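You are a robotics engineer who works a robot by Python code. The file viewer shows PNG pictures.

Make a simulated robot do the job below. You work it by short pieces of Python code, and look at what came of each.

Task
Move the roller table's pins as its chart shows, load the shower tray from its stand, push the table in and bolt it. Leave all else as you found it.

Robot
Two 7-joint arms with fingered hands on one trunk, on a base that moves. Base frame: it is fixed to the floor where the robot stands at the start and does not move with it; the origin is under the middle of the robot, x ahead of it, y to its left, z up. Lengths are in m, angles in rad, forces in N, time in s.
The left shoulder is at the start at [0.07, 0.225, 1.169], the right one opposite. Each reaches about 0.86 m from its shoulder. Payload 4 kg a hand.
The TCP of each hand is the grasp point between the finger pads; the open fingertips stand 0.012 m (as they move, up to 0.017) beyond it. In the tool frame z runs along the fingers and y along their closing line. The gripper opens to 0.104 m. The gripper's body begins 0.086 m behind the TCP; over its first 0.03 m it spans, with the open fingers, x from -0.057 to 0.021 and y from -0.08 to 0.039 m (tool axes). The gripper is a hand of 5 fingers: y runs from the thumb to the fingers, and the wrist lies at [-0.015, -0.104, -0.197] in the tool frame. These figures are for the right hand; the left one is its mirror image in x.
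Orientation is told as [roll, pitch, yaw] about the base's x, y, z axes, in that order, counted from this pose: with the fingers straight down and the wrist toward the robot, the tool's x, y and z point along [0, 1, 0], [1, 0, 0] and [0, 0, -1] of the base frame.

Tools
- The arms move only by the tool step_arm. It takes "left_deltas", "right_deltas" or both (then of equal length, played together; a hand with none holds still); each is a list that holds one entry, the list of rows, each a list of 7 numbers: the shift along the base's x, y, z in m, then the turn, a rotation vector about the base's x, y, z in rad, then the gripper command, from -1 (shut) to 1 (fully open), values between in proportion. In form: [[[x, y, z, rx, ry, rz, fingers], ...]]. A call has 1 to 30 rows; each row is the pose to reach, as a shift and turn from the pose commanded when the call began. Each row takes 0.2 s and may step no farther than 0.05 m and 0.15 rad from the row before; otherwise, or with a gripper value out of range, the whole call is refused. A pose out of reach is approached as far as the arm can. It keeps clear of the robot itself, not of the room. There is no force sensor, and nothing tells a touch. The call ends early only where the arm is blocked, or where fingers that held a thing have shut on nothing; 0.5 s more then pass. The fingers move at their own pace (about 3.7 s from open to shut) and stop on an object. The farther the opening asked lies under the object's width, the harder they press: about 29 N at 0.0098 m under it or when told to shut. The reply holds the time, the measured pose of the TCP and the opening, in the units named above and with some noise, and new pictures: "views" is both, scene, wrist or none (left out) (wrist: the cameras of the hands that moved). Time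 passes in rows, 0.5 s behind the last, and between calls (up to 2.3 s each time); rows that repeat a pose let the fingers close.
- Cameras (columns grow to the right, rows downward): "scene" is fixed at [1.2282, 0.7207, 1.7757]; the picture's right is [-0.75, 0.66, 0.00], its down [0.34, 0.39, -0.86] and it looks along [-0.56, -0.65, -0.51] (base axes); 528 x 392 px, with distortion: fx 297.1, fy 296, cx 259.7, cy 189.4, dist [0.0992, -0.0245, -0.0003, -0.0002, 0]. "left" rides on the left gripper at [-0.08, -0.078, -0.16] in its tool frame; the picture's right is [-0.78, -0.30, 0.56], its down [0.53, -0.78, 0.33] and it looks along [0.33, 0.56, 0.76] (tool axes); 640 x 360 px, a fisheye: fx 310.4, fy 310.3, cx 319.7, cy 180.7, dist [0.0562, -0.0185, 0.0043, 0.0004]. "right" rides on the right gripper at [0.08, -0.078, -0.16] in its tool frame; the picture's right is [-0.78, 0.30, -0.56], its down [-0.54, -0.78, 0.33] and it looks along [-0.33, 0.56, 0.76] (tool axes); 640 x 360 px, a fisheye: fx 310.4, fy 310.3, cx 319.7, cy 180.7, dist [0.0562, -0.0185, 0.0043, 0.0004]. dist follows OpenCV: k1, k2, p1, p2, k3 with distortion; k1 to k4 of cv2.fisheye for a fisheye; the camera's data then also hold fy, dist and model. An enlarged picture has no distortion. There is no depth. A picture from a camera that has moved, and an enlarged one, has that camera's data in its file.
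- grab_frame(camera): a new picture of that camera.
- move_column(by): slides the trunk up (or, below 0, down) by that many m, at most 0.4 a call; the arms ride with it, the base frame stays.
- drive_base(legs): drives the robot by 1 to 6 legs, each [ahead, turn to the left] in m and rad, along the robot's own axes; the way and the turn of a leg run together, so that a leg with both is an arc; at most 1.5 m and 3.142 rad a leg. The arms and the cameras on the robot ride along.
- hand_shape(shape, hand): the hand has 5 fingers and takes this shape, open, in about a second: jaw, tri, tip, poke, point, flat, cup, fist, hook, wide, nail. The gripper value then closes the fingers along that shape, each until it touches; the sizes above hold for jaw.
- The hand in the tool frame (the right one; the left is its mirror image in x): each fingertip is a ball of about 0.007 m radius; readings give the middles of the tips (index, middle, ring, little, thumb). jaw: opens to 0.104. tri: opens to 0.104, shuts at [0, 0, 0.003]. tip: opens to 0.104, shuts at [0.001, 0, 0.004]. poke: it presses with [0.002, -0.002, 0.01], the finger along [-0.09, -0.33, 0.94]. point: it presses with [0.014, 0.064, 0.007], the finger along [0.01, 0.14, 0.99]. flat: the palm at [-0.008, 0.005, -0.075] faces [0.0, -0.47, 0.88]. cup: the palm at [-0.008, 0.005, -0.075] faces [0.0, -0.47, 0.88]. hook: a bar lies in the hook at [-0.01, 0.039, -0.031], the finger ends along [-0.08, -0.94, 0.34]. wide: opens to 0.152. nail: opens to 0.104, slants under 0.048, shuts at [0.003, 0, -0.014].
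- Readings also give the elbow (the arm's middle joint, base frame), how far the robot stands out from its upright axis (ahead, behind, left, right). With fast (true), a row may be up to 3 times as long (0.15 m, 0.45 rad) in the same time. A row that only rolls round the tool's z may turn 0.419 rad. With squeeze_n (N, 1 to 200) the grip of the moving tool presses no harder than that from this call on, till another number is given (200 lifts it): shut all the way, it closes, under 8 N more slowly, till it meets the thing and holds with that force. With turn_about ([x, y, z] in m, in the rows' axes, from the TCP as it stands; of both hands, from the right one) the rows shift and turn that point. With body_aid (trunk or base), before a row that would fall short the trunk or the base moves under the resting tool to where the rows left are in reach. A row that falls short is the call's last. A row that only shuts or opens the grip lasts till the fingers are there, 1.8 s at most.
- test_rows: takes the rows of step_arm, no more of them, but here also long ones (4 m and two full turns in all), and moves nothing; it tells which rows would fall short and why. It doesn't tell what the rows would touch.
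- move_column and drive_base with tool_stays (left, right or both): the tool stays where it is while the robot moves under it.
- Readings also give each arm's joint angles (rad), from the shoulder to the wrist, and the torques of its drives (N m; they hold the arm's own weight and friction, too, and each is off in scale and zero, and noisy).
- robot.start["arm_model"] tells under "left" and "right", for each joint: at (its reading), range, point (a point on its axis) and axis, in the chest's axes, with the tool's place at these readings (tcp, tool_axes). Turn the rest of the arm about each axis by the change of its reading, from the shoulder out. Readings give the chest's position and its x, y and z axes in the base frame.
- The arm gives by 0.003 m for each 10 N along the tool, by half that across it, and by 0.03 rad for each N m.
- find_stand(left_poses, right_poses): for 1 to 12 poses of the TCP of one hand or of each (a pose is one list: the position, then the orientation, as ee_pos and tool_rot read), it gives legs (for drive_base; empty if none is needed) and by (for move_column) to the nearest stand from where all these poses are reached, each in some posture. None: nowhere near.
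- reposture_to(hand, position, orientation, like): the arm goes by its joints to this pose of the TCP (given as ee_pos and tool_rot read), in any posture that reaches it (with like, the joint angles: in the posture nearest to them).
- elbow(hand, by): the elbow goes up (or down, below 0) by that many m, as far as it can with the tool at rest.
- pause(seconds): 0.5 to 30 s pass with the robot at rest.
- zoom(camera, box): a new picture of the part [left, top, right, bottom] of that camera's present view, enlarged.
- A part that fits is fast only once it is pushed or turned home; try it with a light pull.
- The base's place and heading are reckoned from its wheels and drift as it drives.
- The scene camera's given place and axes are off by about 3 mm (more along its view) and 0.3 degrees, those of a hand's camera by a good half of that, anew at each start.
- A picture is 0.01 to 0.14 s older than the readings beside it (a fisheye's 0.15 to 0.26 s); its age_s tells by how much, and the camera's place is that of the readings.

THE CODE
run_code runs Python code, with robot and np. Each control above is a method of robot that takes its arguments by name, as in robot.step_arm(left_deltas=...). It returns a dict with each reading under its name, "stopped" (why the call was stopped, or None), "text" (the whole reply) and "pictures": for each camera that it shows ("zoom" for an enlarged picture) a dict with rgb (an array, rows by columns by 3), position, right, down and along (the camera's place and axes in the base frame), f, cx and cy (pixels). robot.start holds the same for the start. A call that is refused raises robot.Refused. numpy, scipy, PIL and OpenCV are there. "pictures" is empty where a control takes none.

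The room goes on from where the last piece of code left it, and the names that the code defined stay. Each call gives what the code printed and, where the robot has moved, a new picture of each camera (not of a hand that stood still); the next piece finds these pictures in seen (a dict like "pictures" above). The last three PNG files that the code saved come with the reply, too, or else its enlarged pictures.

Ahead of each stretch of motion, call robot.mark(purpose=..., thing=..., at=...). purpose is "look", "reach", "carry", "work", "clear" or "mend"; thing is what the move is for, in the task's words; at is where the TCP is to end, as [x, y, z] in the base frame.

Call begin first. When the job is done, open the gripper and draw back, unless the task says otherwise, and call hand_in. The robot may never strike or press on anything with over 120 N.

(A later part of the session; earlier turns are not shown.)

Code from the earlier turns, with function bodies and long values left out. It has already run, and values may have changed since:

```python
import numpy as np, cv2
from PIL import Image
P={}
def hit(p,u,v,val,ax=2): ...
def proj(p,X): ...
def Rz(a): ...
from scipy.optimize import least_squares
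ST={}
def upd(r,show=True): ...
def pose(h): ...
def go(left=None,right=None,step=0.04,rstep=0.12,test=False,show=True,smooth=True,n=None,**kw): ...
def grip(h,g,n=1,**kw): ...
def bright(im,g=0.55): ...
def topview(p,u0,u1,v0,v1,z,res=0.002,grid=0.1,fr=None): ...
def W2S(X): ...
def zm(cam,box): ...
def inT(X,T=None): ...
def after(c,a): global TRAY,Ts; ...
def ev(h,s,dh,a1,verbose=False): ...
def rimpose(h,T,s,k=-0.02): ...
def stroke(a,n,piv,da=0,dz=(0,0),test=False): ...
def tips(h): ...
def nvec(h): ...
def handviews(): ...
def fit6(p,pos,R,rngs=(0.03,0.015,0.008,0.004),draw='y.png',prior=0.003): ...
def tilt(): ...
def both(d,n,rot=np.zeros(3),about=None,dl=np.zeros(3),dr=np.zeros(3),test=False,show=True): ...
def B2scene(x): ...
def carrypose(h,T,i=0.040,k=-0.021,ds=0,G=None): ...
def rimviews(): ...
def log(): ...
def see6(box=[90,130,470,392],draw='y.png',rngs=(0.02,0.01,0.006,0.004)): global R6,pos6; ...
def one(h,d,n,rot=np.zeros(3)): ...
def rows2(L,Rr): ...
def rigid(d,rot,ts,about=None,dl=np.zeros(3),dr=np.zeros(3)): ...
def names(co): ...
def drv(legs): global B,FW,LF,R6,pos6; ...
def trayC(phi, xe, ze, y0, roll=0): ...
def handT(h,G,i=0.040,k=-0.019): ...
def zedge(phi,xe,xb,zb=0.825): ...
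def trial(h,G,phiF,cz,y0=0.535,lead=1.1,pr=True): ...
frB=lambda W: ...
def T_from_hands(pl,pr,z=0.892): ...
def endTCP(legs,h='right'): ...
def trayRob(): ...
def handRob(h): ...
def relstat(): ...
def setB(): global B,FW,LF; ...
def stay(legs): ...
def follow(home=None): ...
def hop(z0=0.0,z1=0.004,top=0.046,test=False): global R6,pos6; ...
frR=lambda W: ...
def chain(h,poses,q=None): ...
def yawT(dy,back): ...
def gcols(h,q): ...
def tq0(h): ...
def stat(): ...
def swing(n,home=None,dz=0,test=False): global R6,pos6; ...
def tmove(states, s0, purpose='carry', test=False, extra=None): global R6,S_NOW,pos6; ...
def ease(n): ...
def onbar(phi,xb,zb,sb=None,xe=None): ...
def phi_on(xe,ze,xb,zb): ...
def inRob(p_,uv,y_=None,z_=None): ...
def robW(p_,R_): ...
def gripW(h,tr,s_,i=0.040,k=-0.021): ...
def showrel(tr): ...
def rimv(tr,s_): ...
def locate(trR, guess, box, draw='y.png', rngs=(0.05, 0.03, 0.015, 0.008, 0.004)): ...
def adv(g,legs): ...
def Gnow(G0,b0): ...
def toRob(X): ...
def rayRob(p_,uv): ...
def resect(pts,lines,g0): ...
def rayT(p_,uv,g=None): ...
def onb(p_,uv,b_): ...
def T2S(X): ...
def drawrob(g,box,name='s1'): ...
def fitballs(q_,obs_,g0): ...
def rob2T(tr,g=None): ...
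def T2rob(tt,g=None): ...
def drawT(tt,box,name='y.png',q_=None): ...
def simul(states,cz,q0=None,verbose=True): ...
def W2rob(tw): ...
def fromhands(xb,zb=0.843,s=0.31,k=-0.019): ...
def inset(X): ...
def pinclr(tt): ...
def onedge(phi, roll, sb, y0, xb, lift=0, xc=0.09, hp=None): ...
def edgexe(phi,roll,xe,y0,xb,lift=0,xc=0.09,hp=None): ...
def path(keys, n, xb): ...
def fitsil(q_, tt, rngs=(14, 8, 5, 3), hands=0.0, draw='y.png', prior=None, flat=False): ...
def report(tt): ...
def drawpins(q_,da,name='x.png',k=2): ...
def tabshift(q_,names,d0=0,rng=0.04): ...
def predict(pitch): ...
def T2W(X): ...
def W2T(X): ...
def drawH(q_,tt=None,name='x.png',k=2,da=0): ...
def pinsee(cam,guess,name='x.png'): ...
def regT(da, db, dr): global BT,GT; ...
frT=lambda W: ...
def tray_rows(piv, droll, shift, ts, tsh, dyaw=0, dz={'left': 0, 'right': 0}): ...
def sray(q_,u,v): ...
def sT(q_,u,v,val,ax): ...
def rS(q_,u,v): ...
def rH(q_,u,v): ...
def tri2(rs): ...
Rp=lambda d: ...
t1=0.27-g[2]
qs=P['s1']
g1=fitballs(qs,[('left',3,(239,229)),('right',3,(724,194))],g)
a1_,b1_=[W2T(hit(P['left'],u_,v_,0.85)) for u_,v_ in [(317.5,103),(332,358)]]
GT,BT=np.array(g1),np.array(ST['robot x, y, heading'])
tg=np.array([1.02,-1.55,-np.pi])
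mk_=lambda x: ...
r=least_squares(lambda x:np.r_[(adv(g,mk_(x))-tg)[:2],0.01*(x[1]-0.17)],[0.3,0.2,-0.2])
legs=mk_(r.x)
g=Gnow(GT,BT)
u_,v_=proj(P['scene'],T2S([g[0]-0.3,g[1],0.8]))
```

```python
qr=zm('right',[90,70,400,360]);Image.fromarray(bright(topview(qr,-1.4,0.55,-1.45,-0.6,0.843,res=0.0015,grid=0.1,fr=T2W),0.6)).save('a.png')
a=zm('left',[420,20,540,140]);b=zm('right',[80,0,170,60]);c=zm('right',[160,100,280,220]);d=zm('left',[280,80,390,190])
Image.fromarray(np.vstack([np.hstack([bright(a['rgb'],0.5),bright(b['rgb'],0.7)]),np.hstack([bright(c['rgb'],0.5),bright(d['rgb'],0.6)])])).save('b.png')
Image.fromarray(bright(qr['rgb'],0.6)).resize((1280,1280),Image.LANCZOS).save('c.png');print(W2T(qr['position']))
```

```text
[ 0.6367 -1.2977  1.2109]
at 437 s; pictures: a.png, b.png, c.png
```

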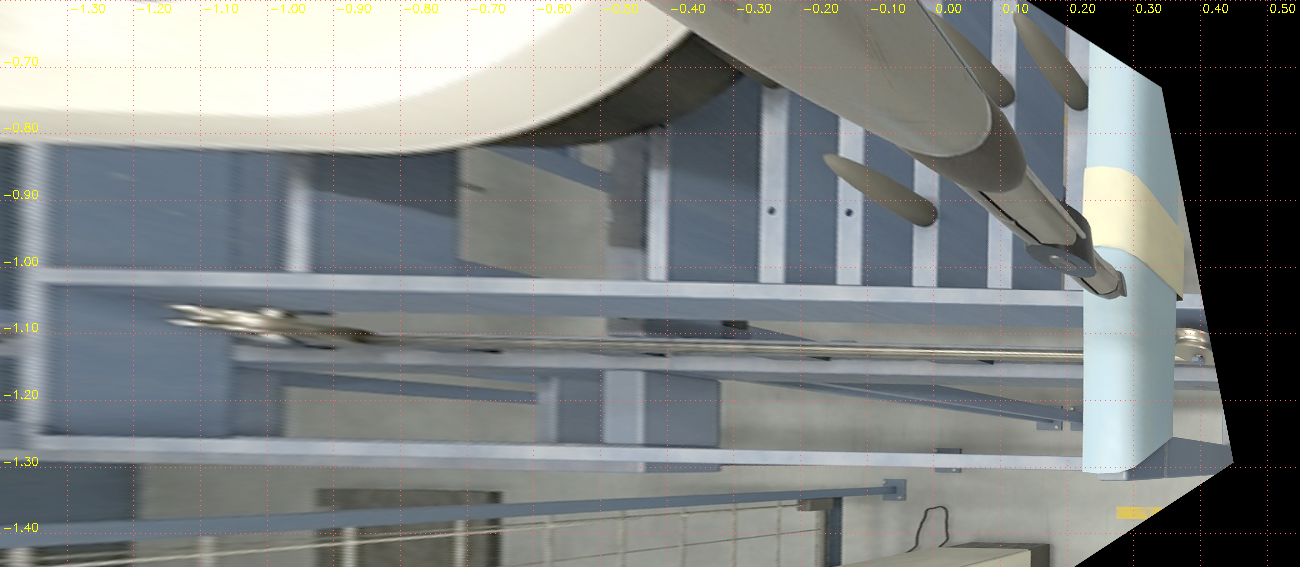

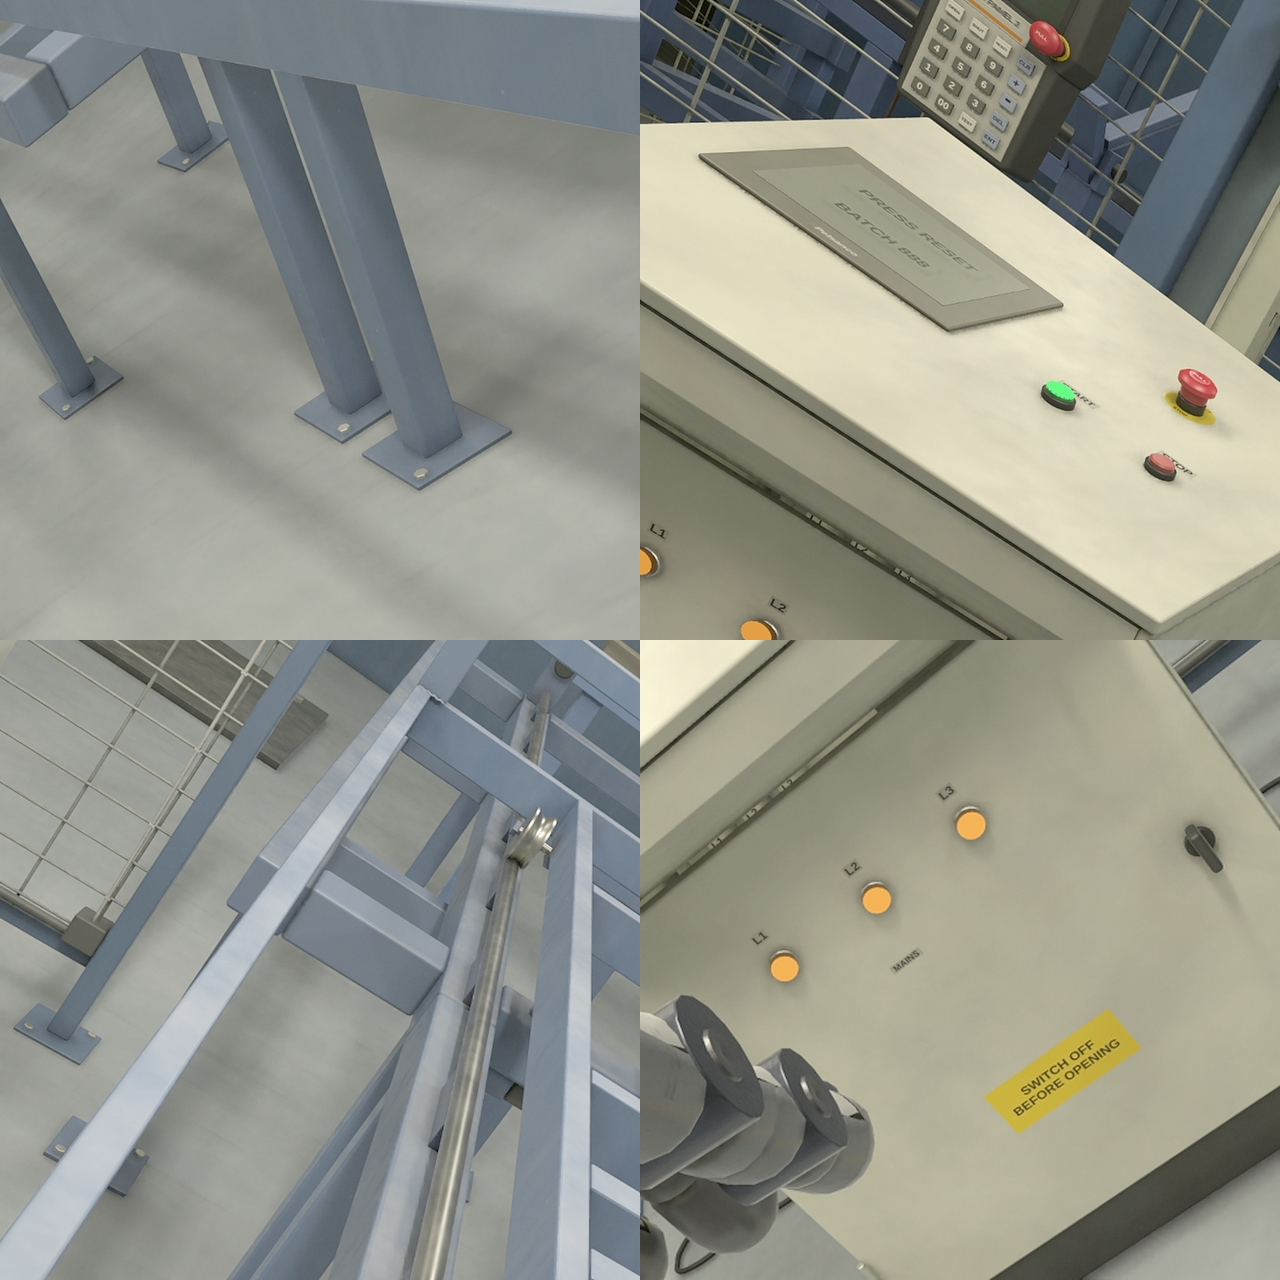

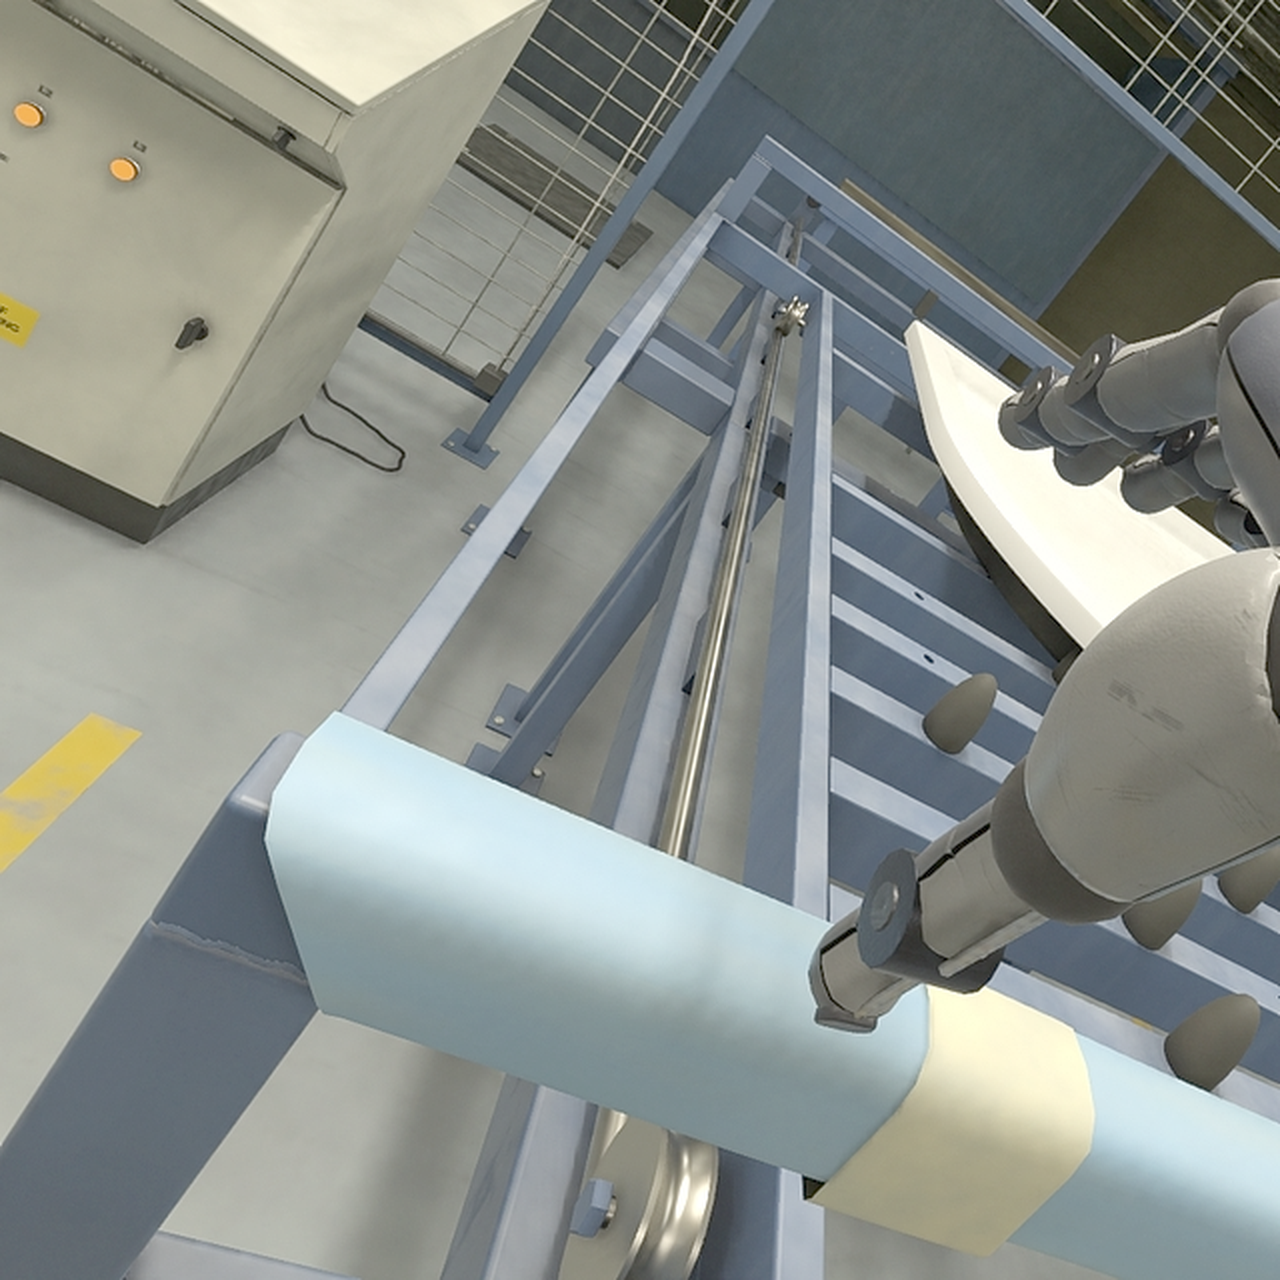

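```python
qh=zm('scene',[250,90,300,135]);Image.fromarray(bright(qh['rgb'],0.7)).resize((1056,786),Image.LANCZOS).save('a.png')
def sideview(q_,a0,a1,z0,z1,b_,res,fr,grid=0.01): return topview(q_,a0,a1,z0,z1,0,res=res,grid=grid,fr=lambda W:fr(np.c_[W[:,0],W[:,0]*0+b_,W[:,1]]))
Image.fromarray(bright(sideview(qh,0.36,0.54,0.80,1.06,0.092,0.0003,T2S,0.02),0.7)).save('b.png')
o_=pinsee('right',{'R3c1':(-0.012,-0.922),'R1c2':(0.216,-0.748)})
q2_={**qr,'s':2}
E=[W2T(hit(q2_,u_,v_,0.843)) for u_,v_ in [(342,713),(700,215),(828,915),(832,295)]];print(E,[(E[i][1]-E[i+1][1])/(E[i][0]-E[i+1][0]) for i in (0,2)])
```

```text
R3c1 [-0.0136 -0.92    0.843 ] d [-0.0136  0.015 ] 0.02
R1c2 [ 0.2181 -0.7455  0.843 ] d [-0.0069  0.0005] 0.15
[array([ 0.2227, -1.3036,  0.843 ]), array([-1.2425, -1.2902,  0.843 ]), array([ 0.2197, -1.0352,  0.843 ]), array([-1.3491, -1.001 ,  0.843 ])] [np.float64(-0.009159893121241306), np.float64(-0.021762631729162048)]
at 437 s; pictures: a.png, b.png, x.png
```

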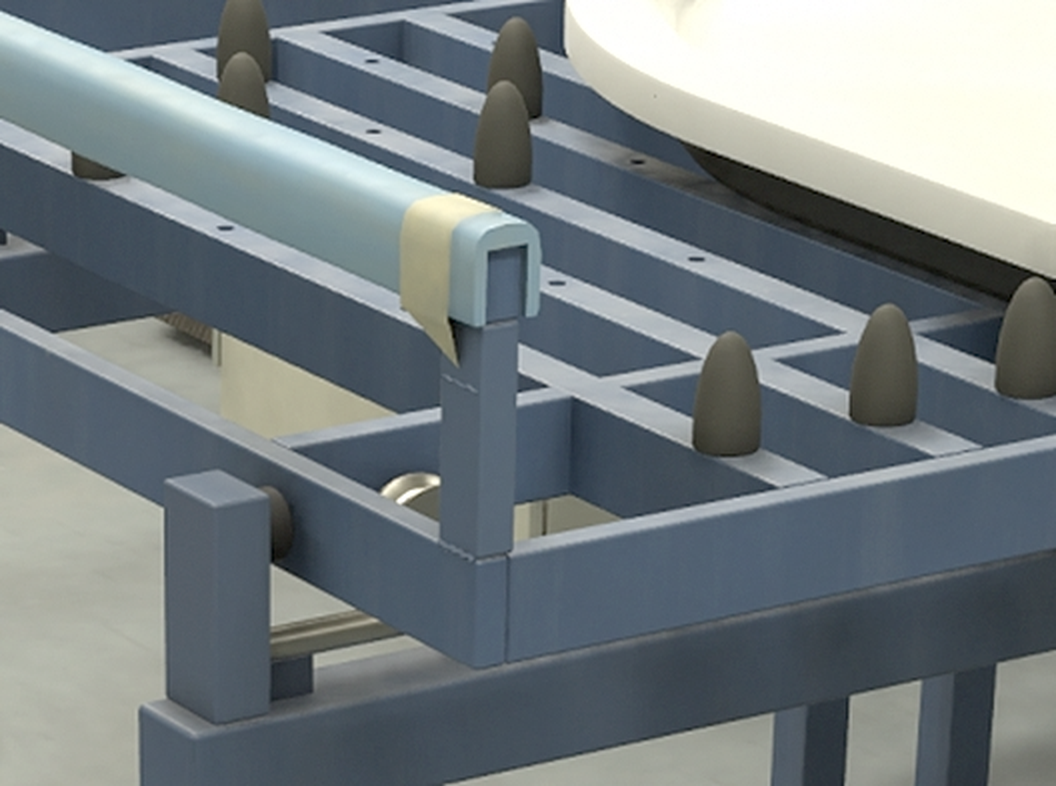

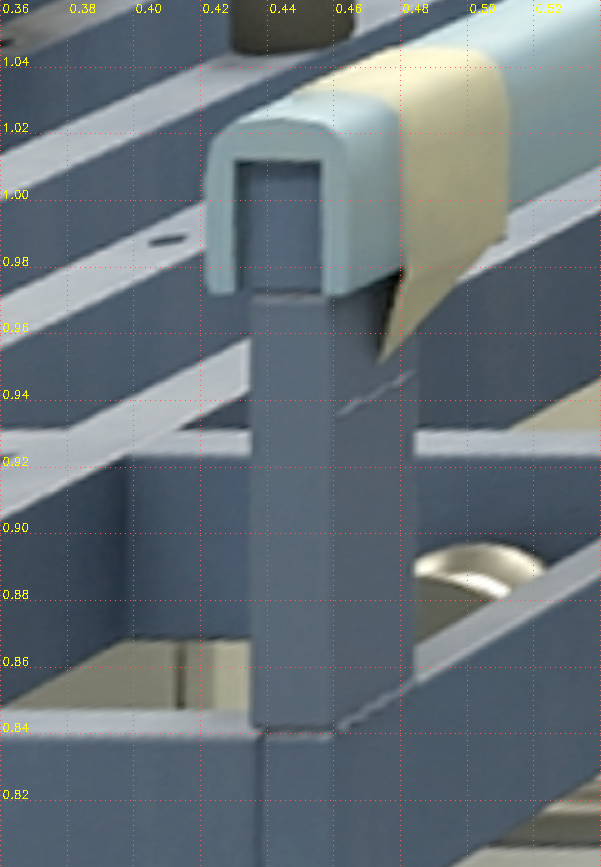

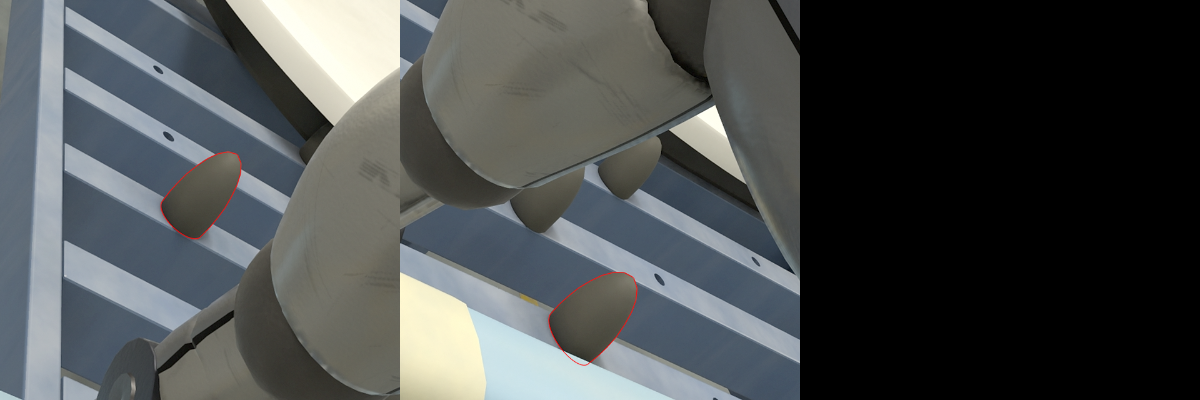

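```python
HB=T2W([0.436,-1.195,0.998]);ed=T2W([-1,0.021,0])-T2W([0,0,0]);ed/=np.linalg.norm(ed)
v=np.array([0.436,-1.308,0])-Rz(-0.021)@np.array([0.441,-1.29,0]);regT(v[0],v[1],-0.021)
Rh=Rz(np.arctan2(ed[1],ed[0]))@Rp(45);tg=HB+Rh[:,2]*0.03
robot.mark(purpose="reach",thing="roller table's handle",at=[float(x) for x in tg])
go(right=[(tg-Rh[:,2]*0.075,Rh,1.0),(tg,Rh,1.0)],step=0.025);log()
Image.fromarray(bright(zm('scene',[170,50,240,102])['rgb'],0.7)).resize((1056,786),Image.LANCZOS).save('a.png');stat()
```

```text
robot in table [ 1.0296 -1.523  -1.5857]
t 439.3 stopped None base [-0.4471, -3.0641, 2.97] chest [-0.4504, -3.0637, 1.3007]
left [-1.0329, -3.2033, 1.0596] [-0.005, -0.356, 2.975] w 0.1009 elbow [-0.7173, -3.5008, 1.1235] q [0.513, 0.906, -0.635, 2.194, 0.304, -1.241, 0.932] tq [7.17, 3.72, 6.77, 2.44, -0.76, 1.01, 0.09]
right [-0.9998, -2.6286, 0.9782] [-0.004, -0.787, 2.988] w 0.1006 elbow [-0.4744, -2.6444, 1.0275] q [0.023, 0.595, -0.124, 1.758, -0.066, -0.312, 0.665] tq [7.95, 10.81, 3.22, 6.6, -0.19, 1.05, -0.07]
tilt (0.0001, 0.0) col [-0.796, 0.144] hands in chest [array([ 0.5501,  0.2369, -0.241 ]), array([ 0.6156, -0.335 , -0.3224])]
wrench [array([ 2.6,  1.6,  0.1, -0.4,  0.6, -0.8]), array([-0.1, -1.6, -1.9,  0.1, -0.4,  0.2])]
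at 439 s; pictures: scene, right, a.png
```

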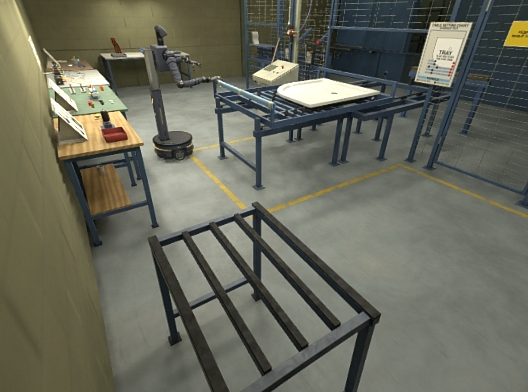

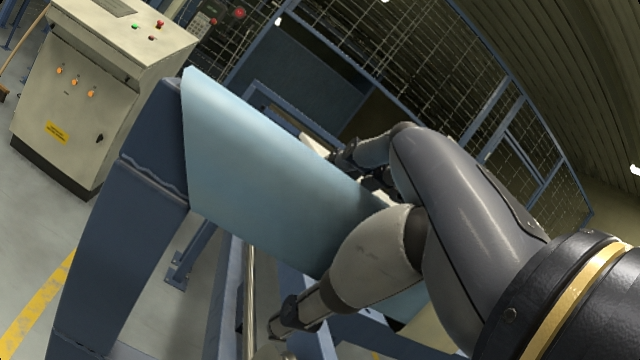

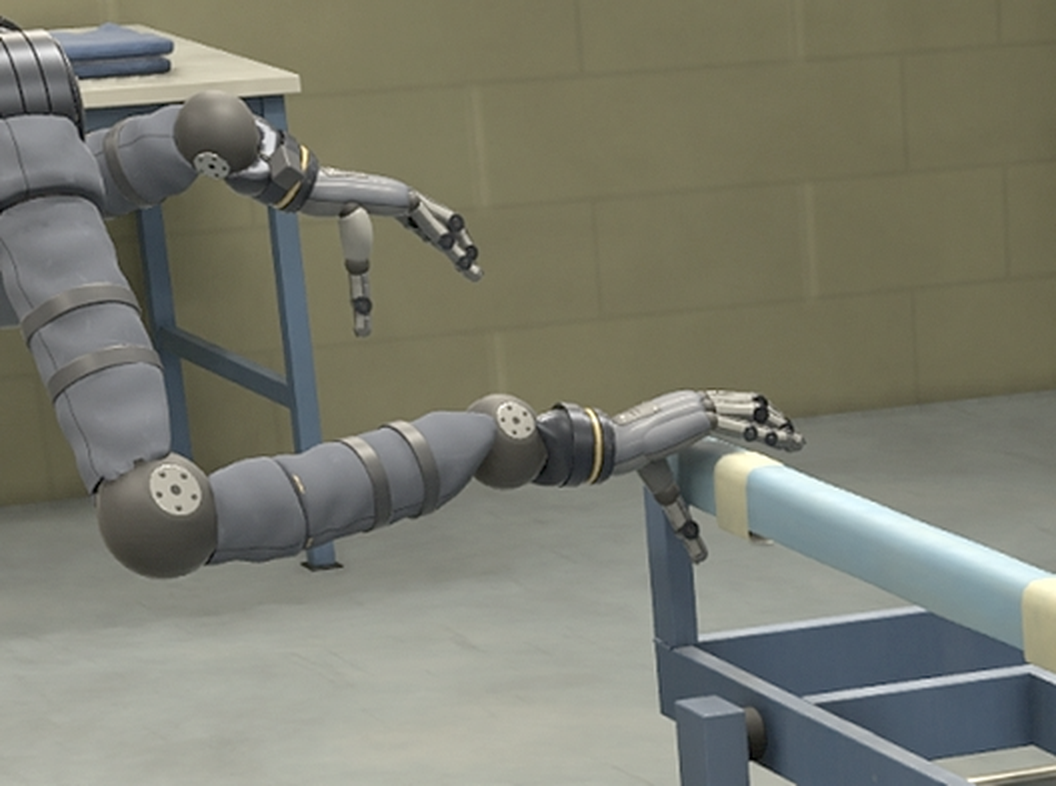

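```python
grip('right',-1,1,squeeze_n=200);stat();print(ST['right_fingertips'])
p0_=pose('right')[0]
robot.mark(purpose="work",thing="roller table",at=[float(x) for x in p0_+ed*0.03])
upd(robot.step_arm(right_deltas=[[[*map(float,ed*0.03*t),0,0,0,-1] for t in ease(8)]]));log();stat();print('moved',(pose('right')[0]-p0_)@ed,ST['right_fingertips'])
print(tabshift(zm('scene',[245,75,333,140]),['H1','H2','H3'],-0.02))
Image.fromarray(bright(zm('scene',[170,50,240,102])['rgb'],0.7)).resize((1056,786),Image.LANCZOS).save('a.png')
```

```text
t 443.4 stopped None base [-0.447, -3.0641, 2.97] chest [-0.4499, -3.0633, 1.3006]
left [-1.0326, -3.2028, 1.0599] [-0.005, -0.356, 2.975] w 0.1009 elbow [-0.7173, -3.5008, 1.1235] q [0.513, 0.906, -0.635, 2.194, 0.304, -1.241, 0.932] tq [7.44, 3.72, 6.69, 2.49, -0.78, 0.98, 0.09]
right [-0.9964, -2.6273, 0.9771] [-0.009, -0.782, 2.993] w 0.0678 elbow [-0.4727, -2.6449, 1.0301] q [0.019, 0.6, -0.127, 1.758, -0.065, -0.311, 0.663] tq [9.34, 10.78, 4.02, 7.22, -0.13, 1.7, 0.33]
tilt (-0.0002, 0.0004) col [-0.796, 0.144] hands in chest [array([ 0.5502,  0.237 , -0.2409]), array([ 0.613 , -0.3363, -0.3235])]
wrench [array([ 2.7,  1.3,  0.3, -0.4,  0.7, -0.7]), array([ 1.9, -1.8, -1.1,  0.5, -0.9,  0.2])]
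[[0.006, 0.0367, 0.0069], [-0.0085, 0.006, 0.0021], [-0.0281, 0.0237, -0.0013], [-0.0422, 0.0379, -0.0126], [0.0022, -0.0398, 0.004]]
t 445.5 stopped None base [-0.4472, -3.0641, 2.97] chest [-0.45, -3.0638, 1.3007]
left [-1.0328, -3.2042, 1.0613] [-0.005, -0.356, 2.975] w 0.1009 elbow [-0.7162, -3.5042, 1.1245] q [0.513, 0.908, -0.635, 2.194, 0.304, -1.239, 0.932] tq [7.66, 3.23, 6.45, 2.18, -0.85, 0.88, 0.06]
right [-1.0273, -2.6228, 0.9779] [-0.001, -0.786, 2.986] w 0.0687 elbow [-0.5046, -2.6449, 1.0305] q [0.124, 0.588, -0.176, 1.66, -0.047, -0.3, 0.653] tq [8.63, 10.78, 3.72, 5.99, -0.34, 0.79, -0.06]
tilt (-0.0004, 0.0) col [-0.796, 0.144] hands in chest [array([ 0.5503,  0.2374, -0.2396]), array([ 0.6437, -0.3364, -0.3231])]
wrench [array([ 4.2,  0. , -0.1, -0.1,  0.8, -0.5]), array([-1.1, -2.4, -2.8,  0.1, -0.7, -0. ])]
moved 0.03122367656728913 [[0.0059, 0.0427, 0.0063], [-0.0103, 0.0039, 0.001], [-0.0265, 0.0251, 0.0], [-0.0416, 0.0354, -0.0124], [0.0014, -0.0411, 0.0053]]
{'H1': (-0.0299, 0.88), 'H2': (-0.031, 0.88), 'H3': (-0.0327, 0.95)}
at 445 s; pictures: scene, right, a.png
```

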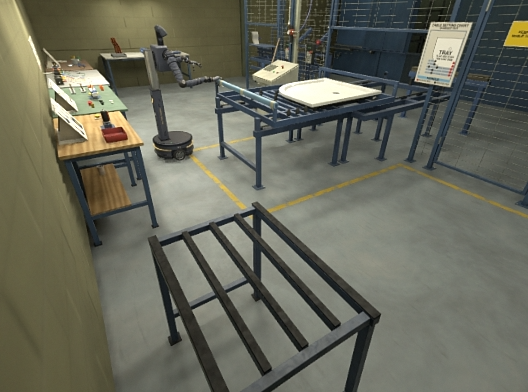

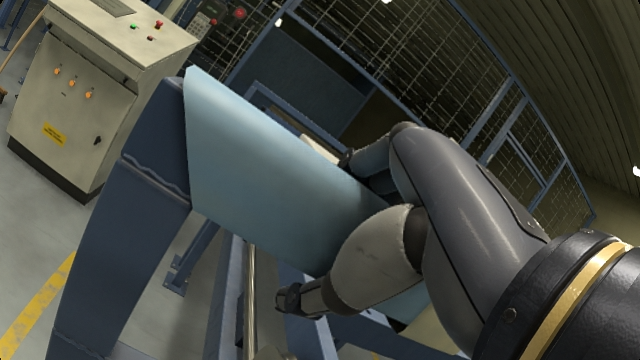

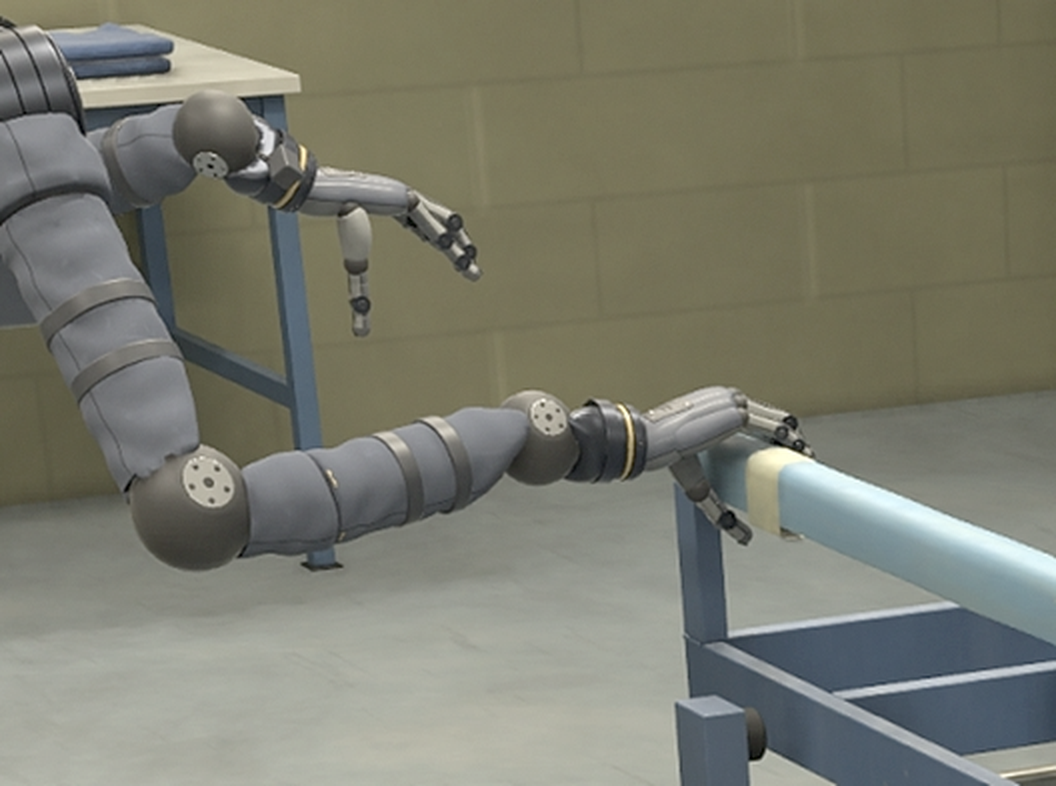

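```python
HAND0=W2T(pose('right')[0]);print(HAND0)
legs=[[0.65,0.011]]
robot.mark(purpose="work",thing="roller table",at=endTCP(legs))
drv(legs);g=Gnow(GT,BT);print(g+[0,0,np.pi],W2T(pose('right')[0])-HAND0)
DA=-0.031+(W2T(pose('right')[0])-HAND0)[0]
u_,v_=proj(P['scene'],T2S([DA+0.15,-0.3,0.85]));q_=zm('scene',[u_-60,v_-45,u_+60,v_+45]);print(DA,tabshift(q_,['H1','H2','H3'],DA));drawpins(q_,DA)
```

```text
[ 0.3877 -1.1777  0.9779]
t 465.0 stopped None base [-1.0693, -2.9651, 2.988] chest [-1.0687, -2.9625, 1.3008]
left [-1.649, -3.1088, 1.0607] [-0.004, -0.355, 2.988] w 0.1009 elbow [-1.331, -3.4008, 1.1245] q [0.515, 0.906, -0.635, 2.192, 0.304, -1.241, 0.93] tq [7.17, 3.69, 6.75, 2.58, -0.78, 0.99, 0.12]
right [-1.6488, -2.5282, 0.9778] [-0.004, -0.786, 3.003] w 0.0685 elbow [-1.1301, -2.5431, 1.0263] q [0.117, 0.581, -0.169, 1.667, -0.056, -0.302, 0.651] tq [10.49, 13.15, 4.58, 4.67, -0.39, 0.59, -0.11]
tilt (-0.0013, -0.0007) col [-0.796, 0.144] hands in chest [array([ 0.55  ,  0.2355, -0.2407]), array([ 0.6405, -0.3379, -0.3241])]
wrench [array([ 2.1,  1.5,  0.2, -0.4,  0.6, -0.7]), array([ 6.2, -6.3, -3.5,  0.3, -0.3,  0.7])]
dt 19.5 moved 0.6299 turn 0.018
[]
[0.0573, 0.0595, 0.0587, 0.0551, -0.0598]
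[0.0427, 0.0027, 0.0244, 0.0335, -0.0431]
[ 0.3996 -1.5223  0.0031] [-0.6286 -0.0035 -0.0001]
-0.6596484447853117 {'H1': (-0.6425, 0.85), 'H2': (-0.6445, 0.87), 'H3': (-0.6461, 0.93)}
at 465 s; pictures: scene, right, left, x.png
```

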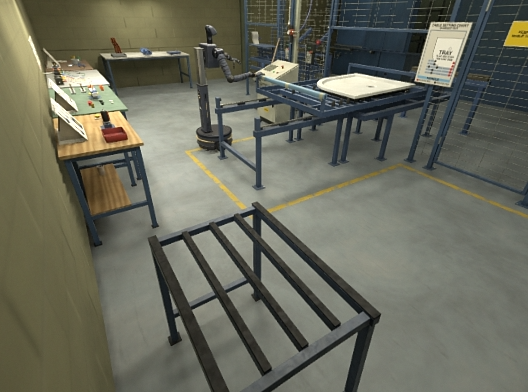

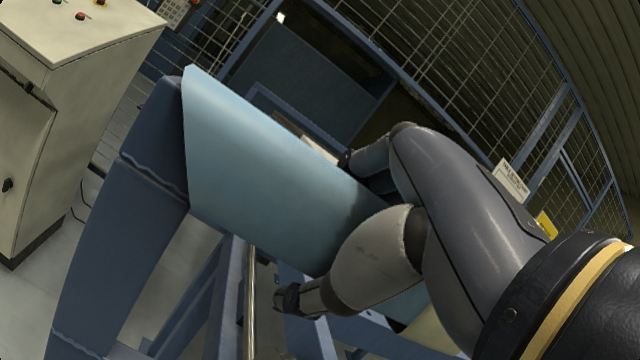

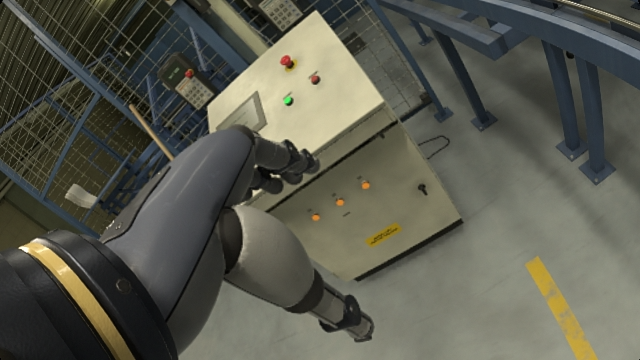

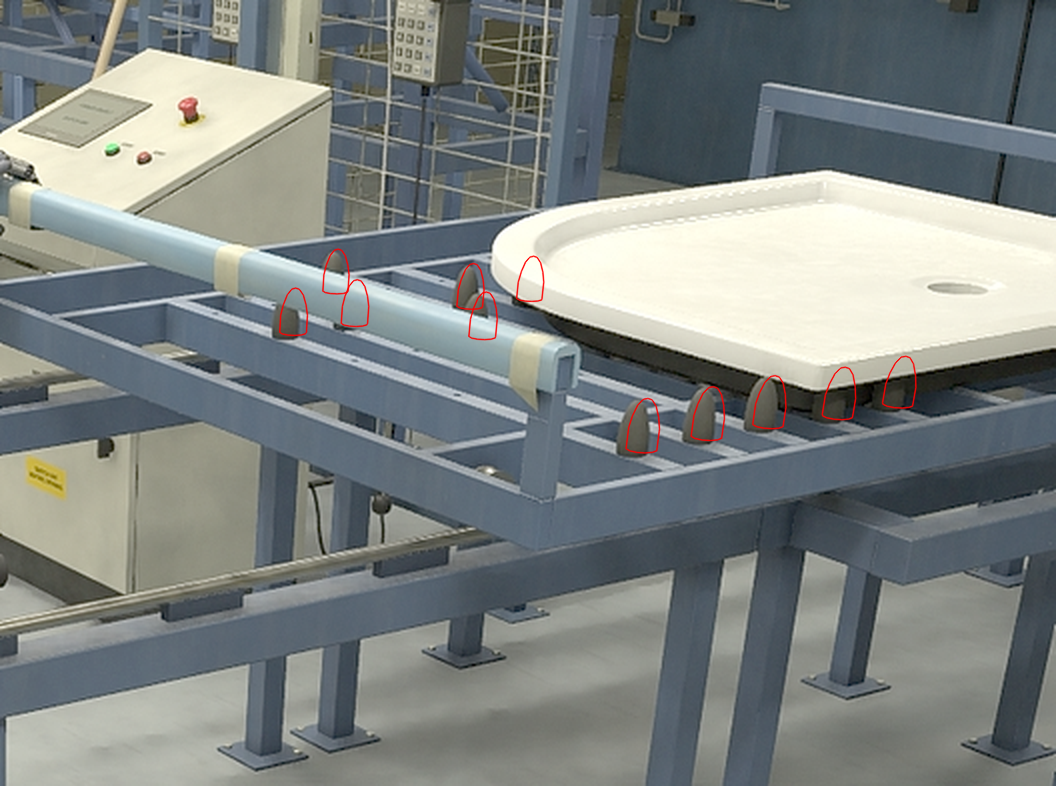

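```python
u_,v_=proj(P['scene'],T2S([-0.835,-0.99,0.55]));qk=zm('scene',[u_-36,v_-27,u_+36,v_+27]);Image.fromarray(bright(qk['rgb'],0.5)).resize((1056,786),Image.LANCZOS).save('a.png')
ql=zm('left',[520,0,620,100]);Image.fromarray(bright(ql['rgb'],0.45)).resize((1280,1280),Image.LANCZOS).save('b.png')
qe=zm('scene',[365,60,445,120]);Image.fromarray(bright(qe['rgb'],0.55)).resize((1056,786),Image.LANCZOS).save('c.png')
```

```text
at 465 s; pictures: a.png, b.png, c.png
```

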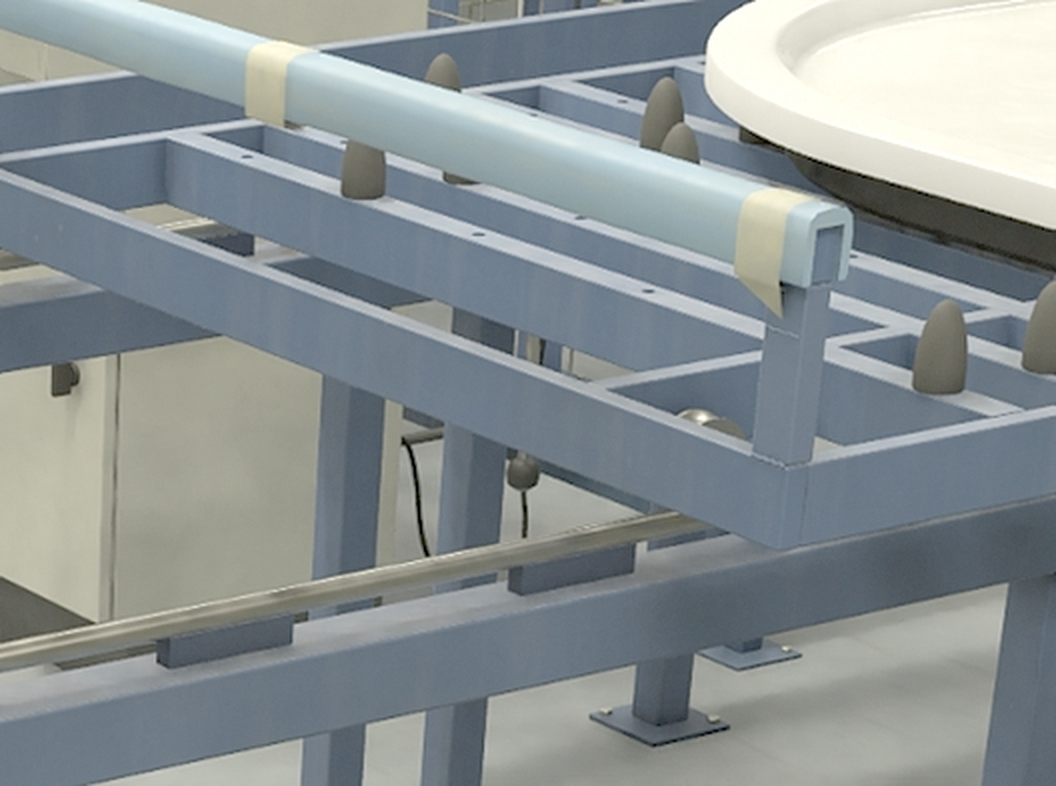

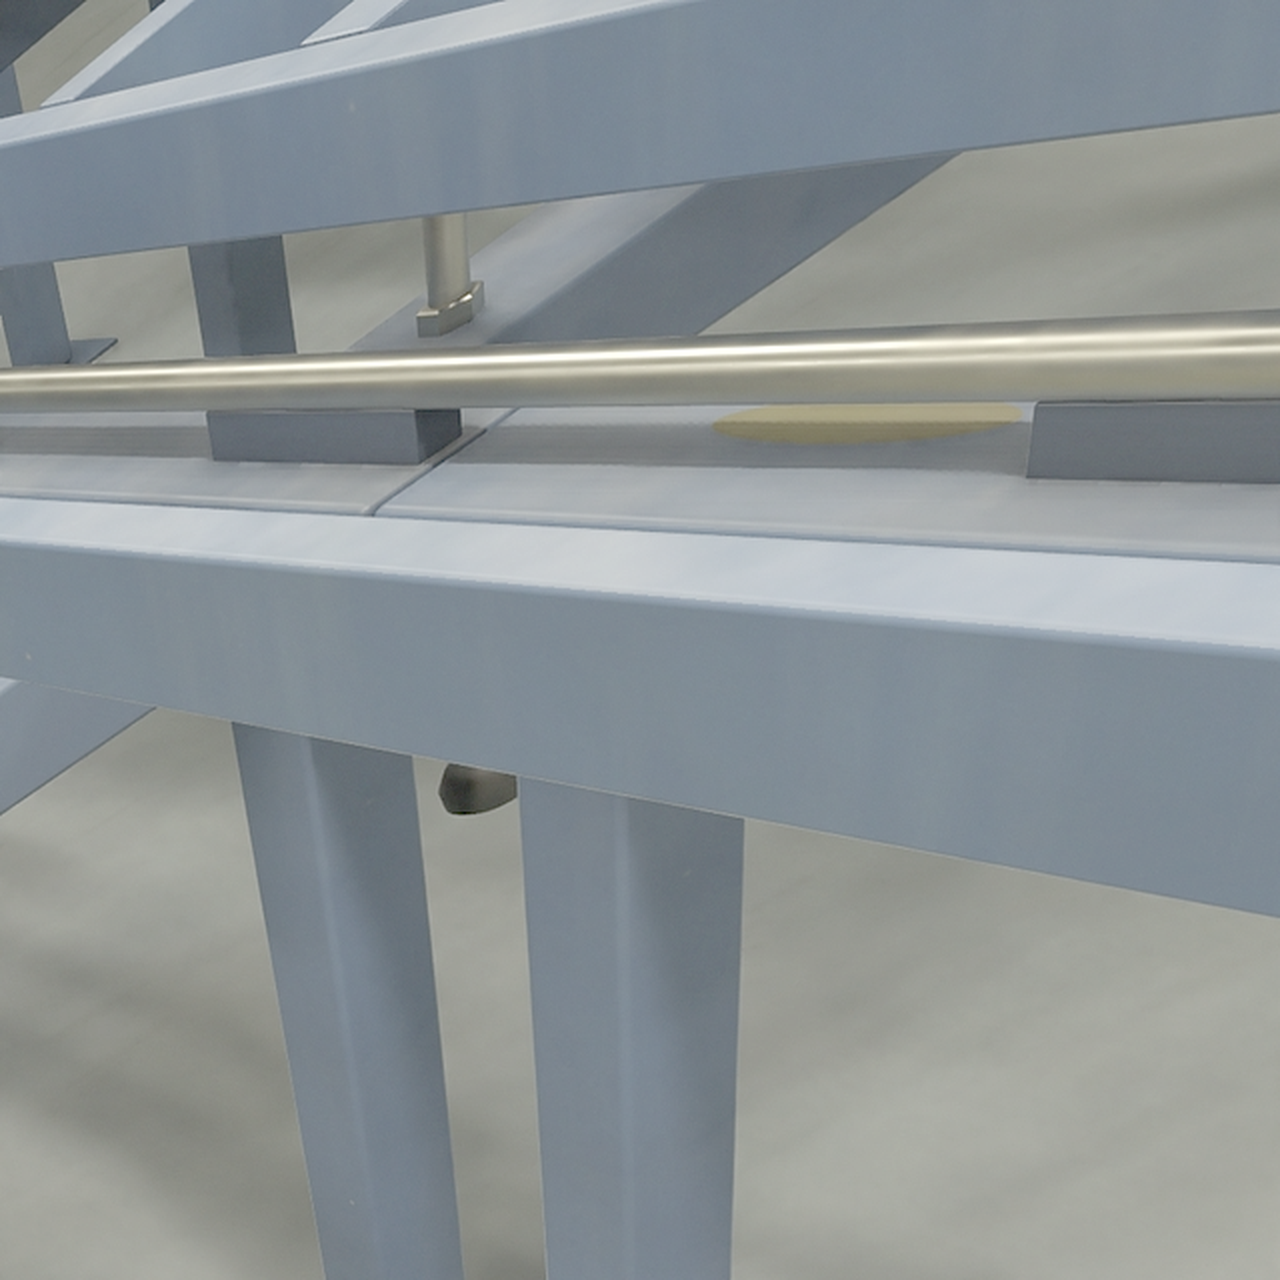

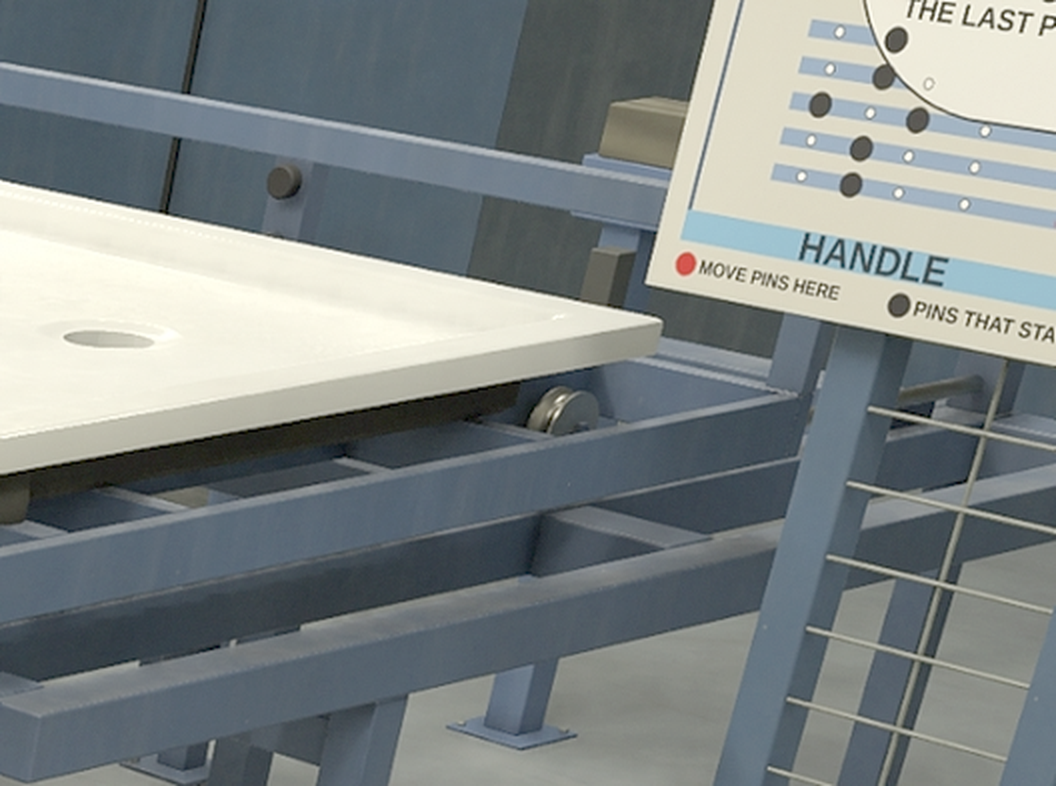

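```python
qe2={**qe,'s':2};qk2={**qk,'s':2};ql2={**ql,'s':2}
print('rear corner',sT(qe2,811,391,0.097,1),'rail end',sT(qe2,975,381,-0.115,1),'bumper',sT(qe2,281,183,-1.09,1),sT(qe2,281,183,0.8105,2))
qh2={**qh,'s':2};print('front rail',sT(qh2,330,632,-0.115,1),'front post corner',sT(qh2,216,722,0.69,2),sT(qh2,269,712,0.69,2))
print('knob',tri2([rS(qk2,522.5,472),rH(ql2,487,785)]));print('lug',tri2([rS(qs if False else zm('scene',[245,75,333,140]),363,122.5),rH(ql2,450,308)]),W2T(ql['position']))
u_,v_=proj(P['scene'],T2S([g[0]-0.3,g[1],0.8]));drawrob(g,[u_-80,v_-60,u_+80,v_+60])
o,d=rS(qk2,570,360);print('thin rod',[(o+d*(b_-o[1])/d[1]).round(3) for b_ in (-0.12,-0.95,-0.99)])
Image.fromarray(bright(zm('scene',[301,100,325,118])['rgb'],0.5)).resize((1584,1179),Image.LANCZOS).save('a.png')
```

```text
rear corner [-1.9432  0.097   0.8473] rail end [-2.6167 -0.115   0.7385] bumper [-2.6026 -1.09    0.8069] [-2.5851 -1.0766  0.8105]
front rail [ 0.4255 -0.115   0.7327] front post corner [ 0.5035 -0.1181  0.69  ] [ 0.4674 -0.1166  0.69  ]
knob (array([-0.866 , -1.025 ,  0.4566]), [0.005, 0.005])
lug (array([-0.8676, -1.0254,  0.7094]), [0.0049, 0.0049]) [-0.0231 -1.6742  1.1839]
thin rod [array([-0.149, -0.12 ,  0.875]), array([-0.851, -0.95 ,  0.588]), array([-0.885, -0.99 ,  0.574])]
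at 465 s; pictures: s1.png, a.png
```

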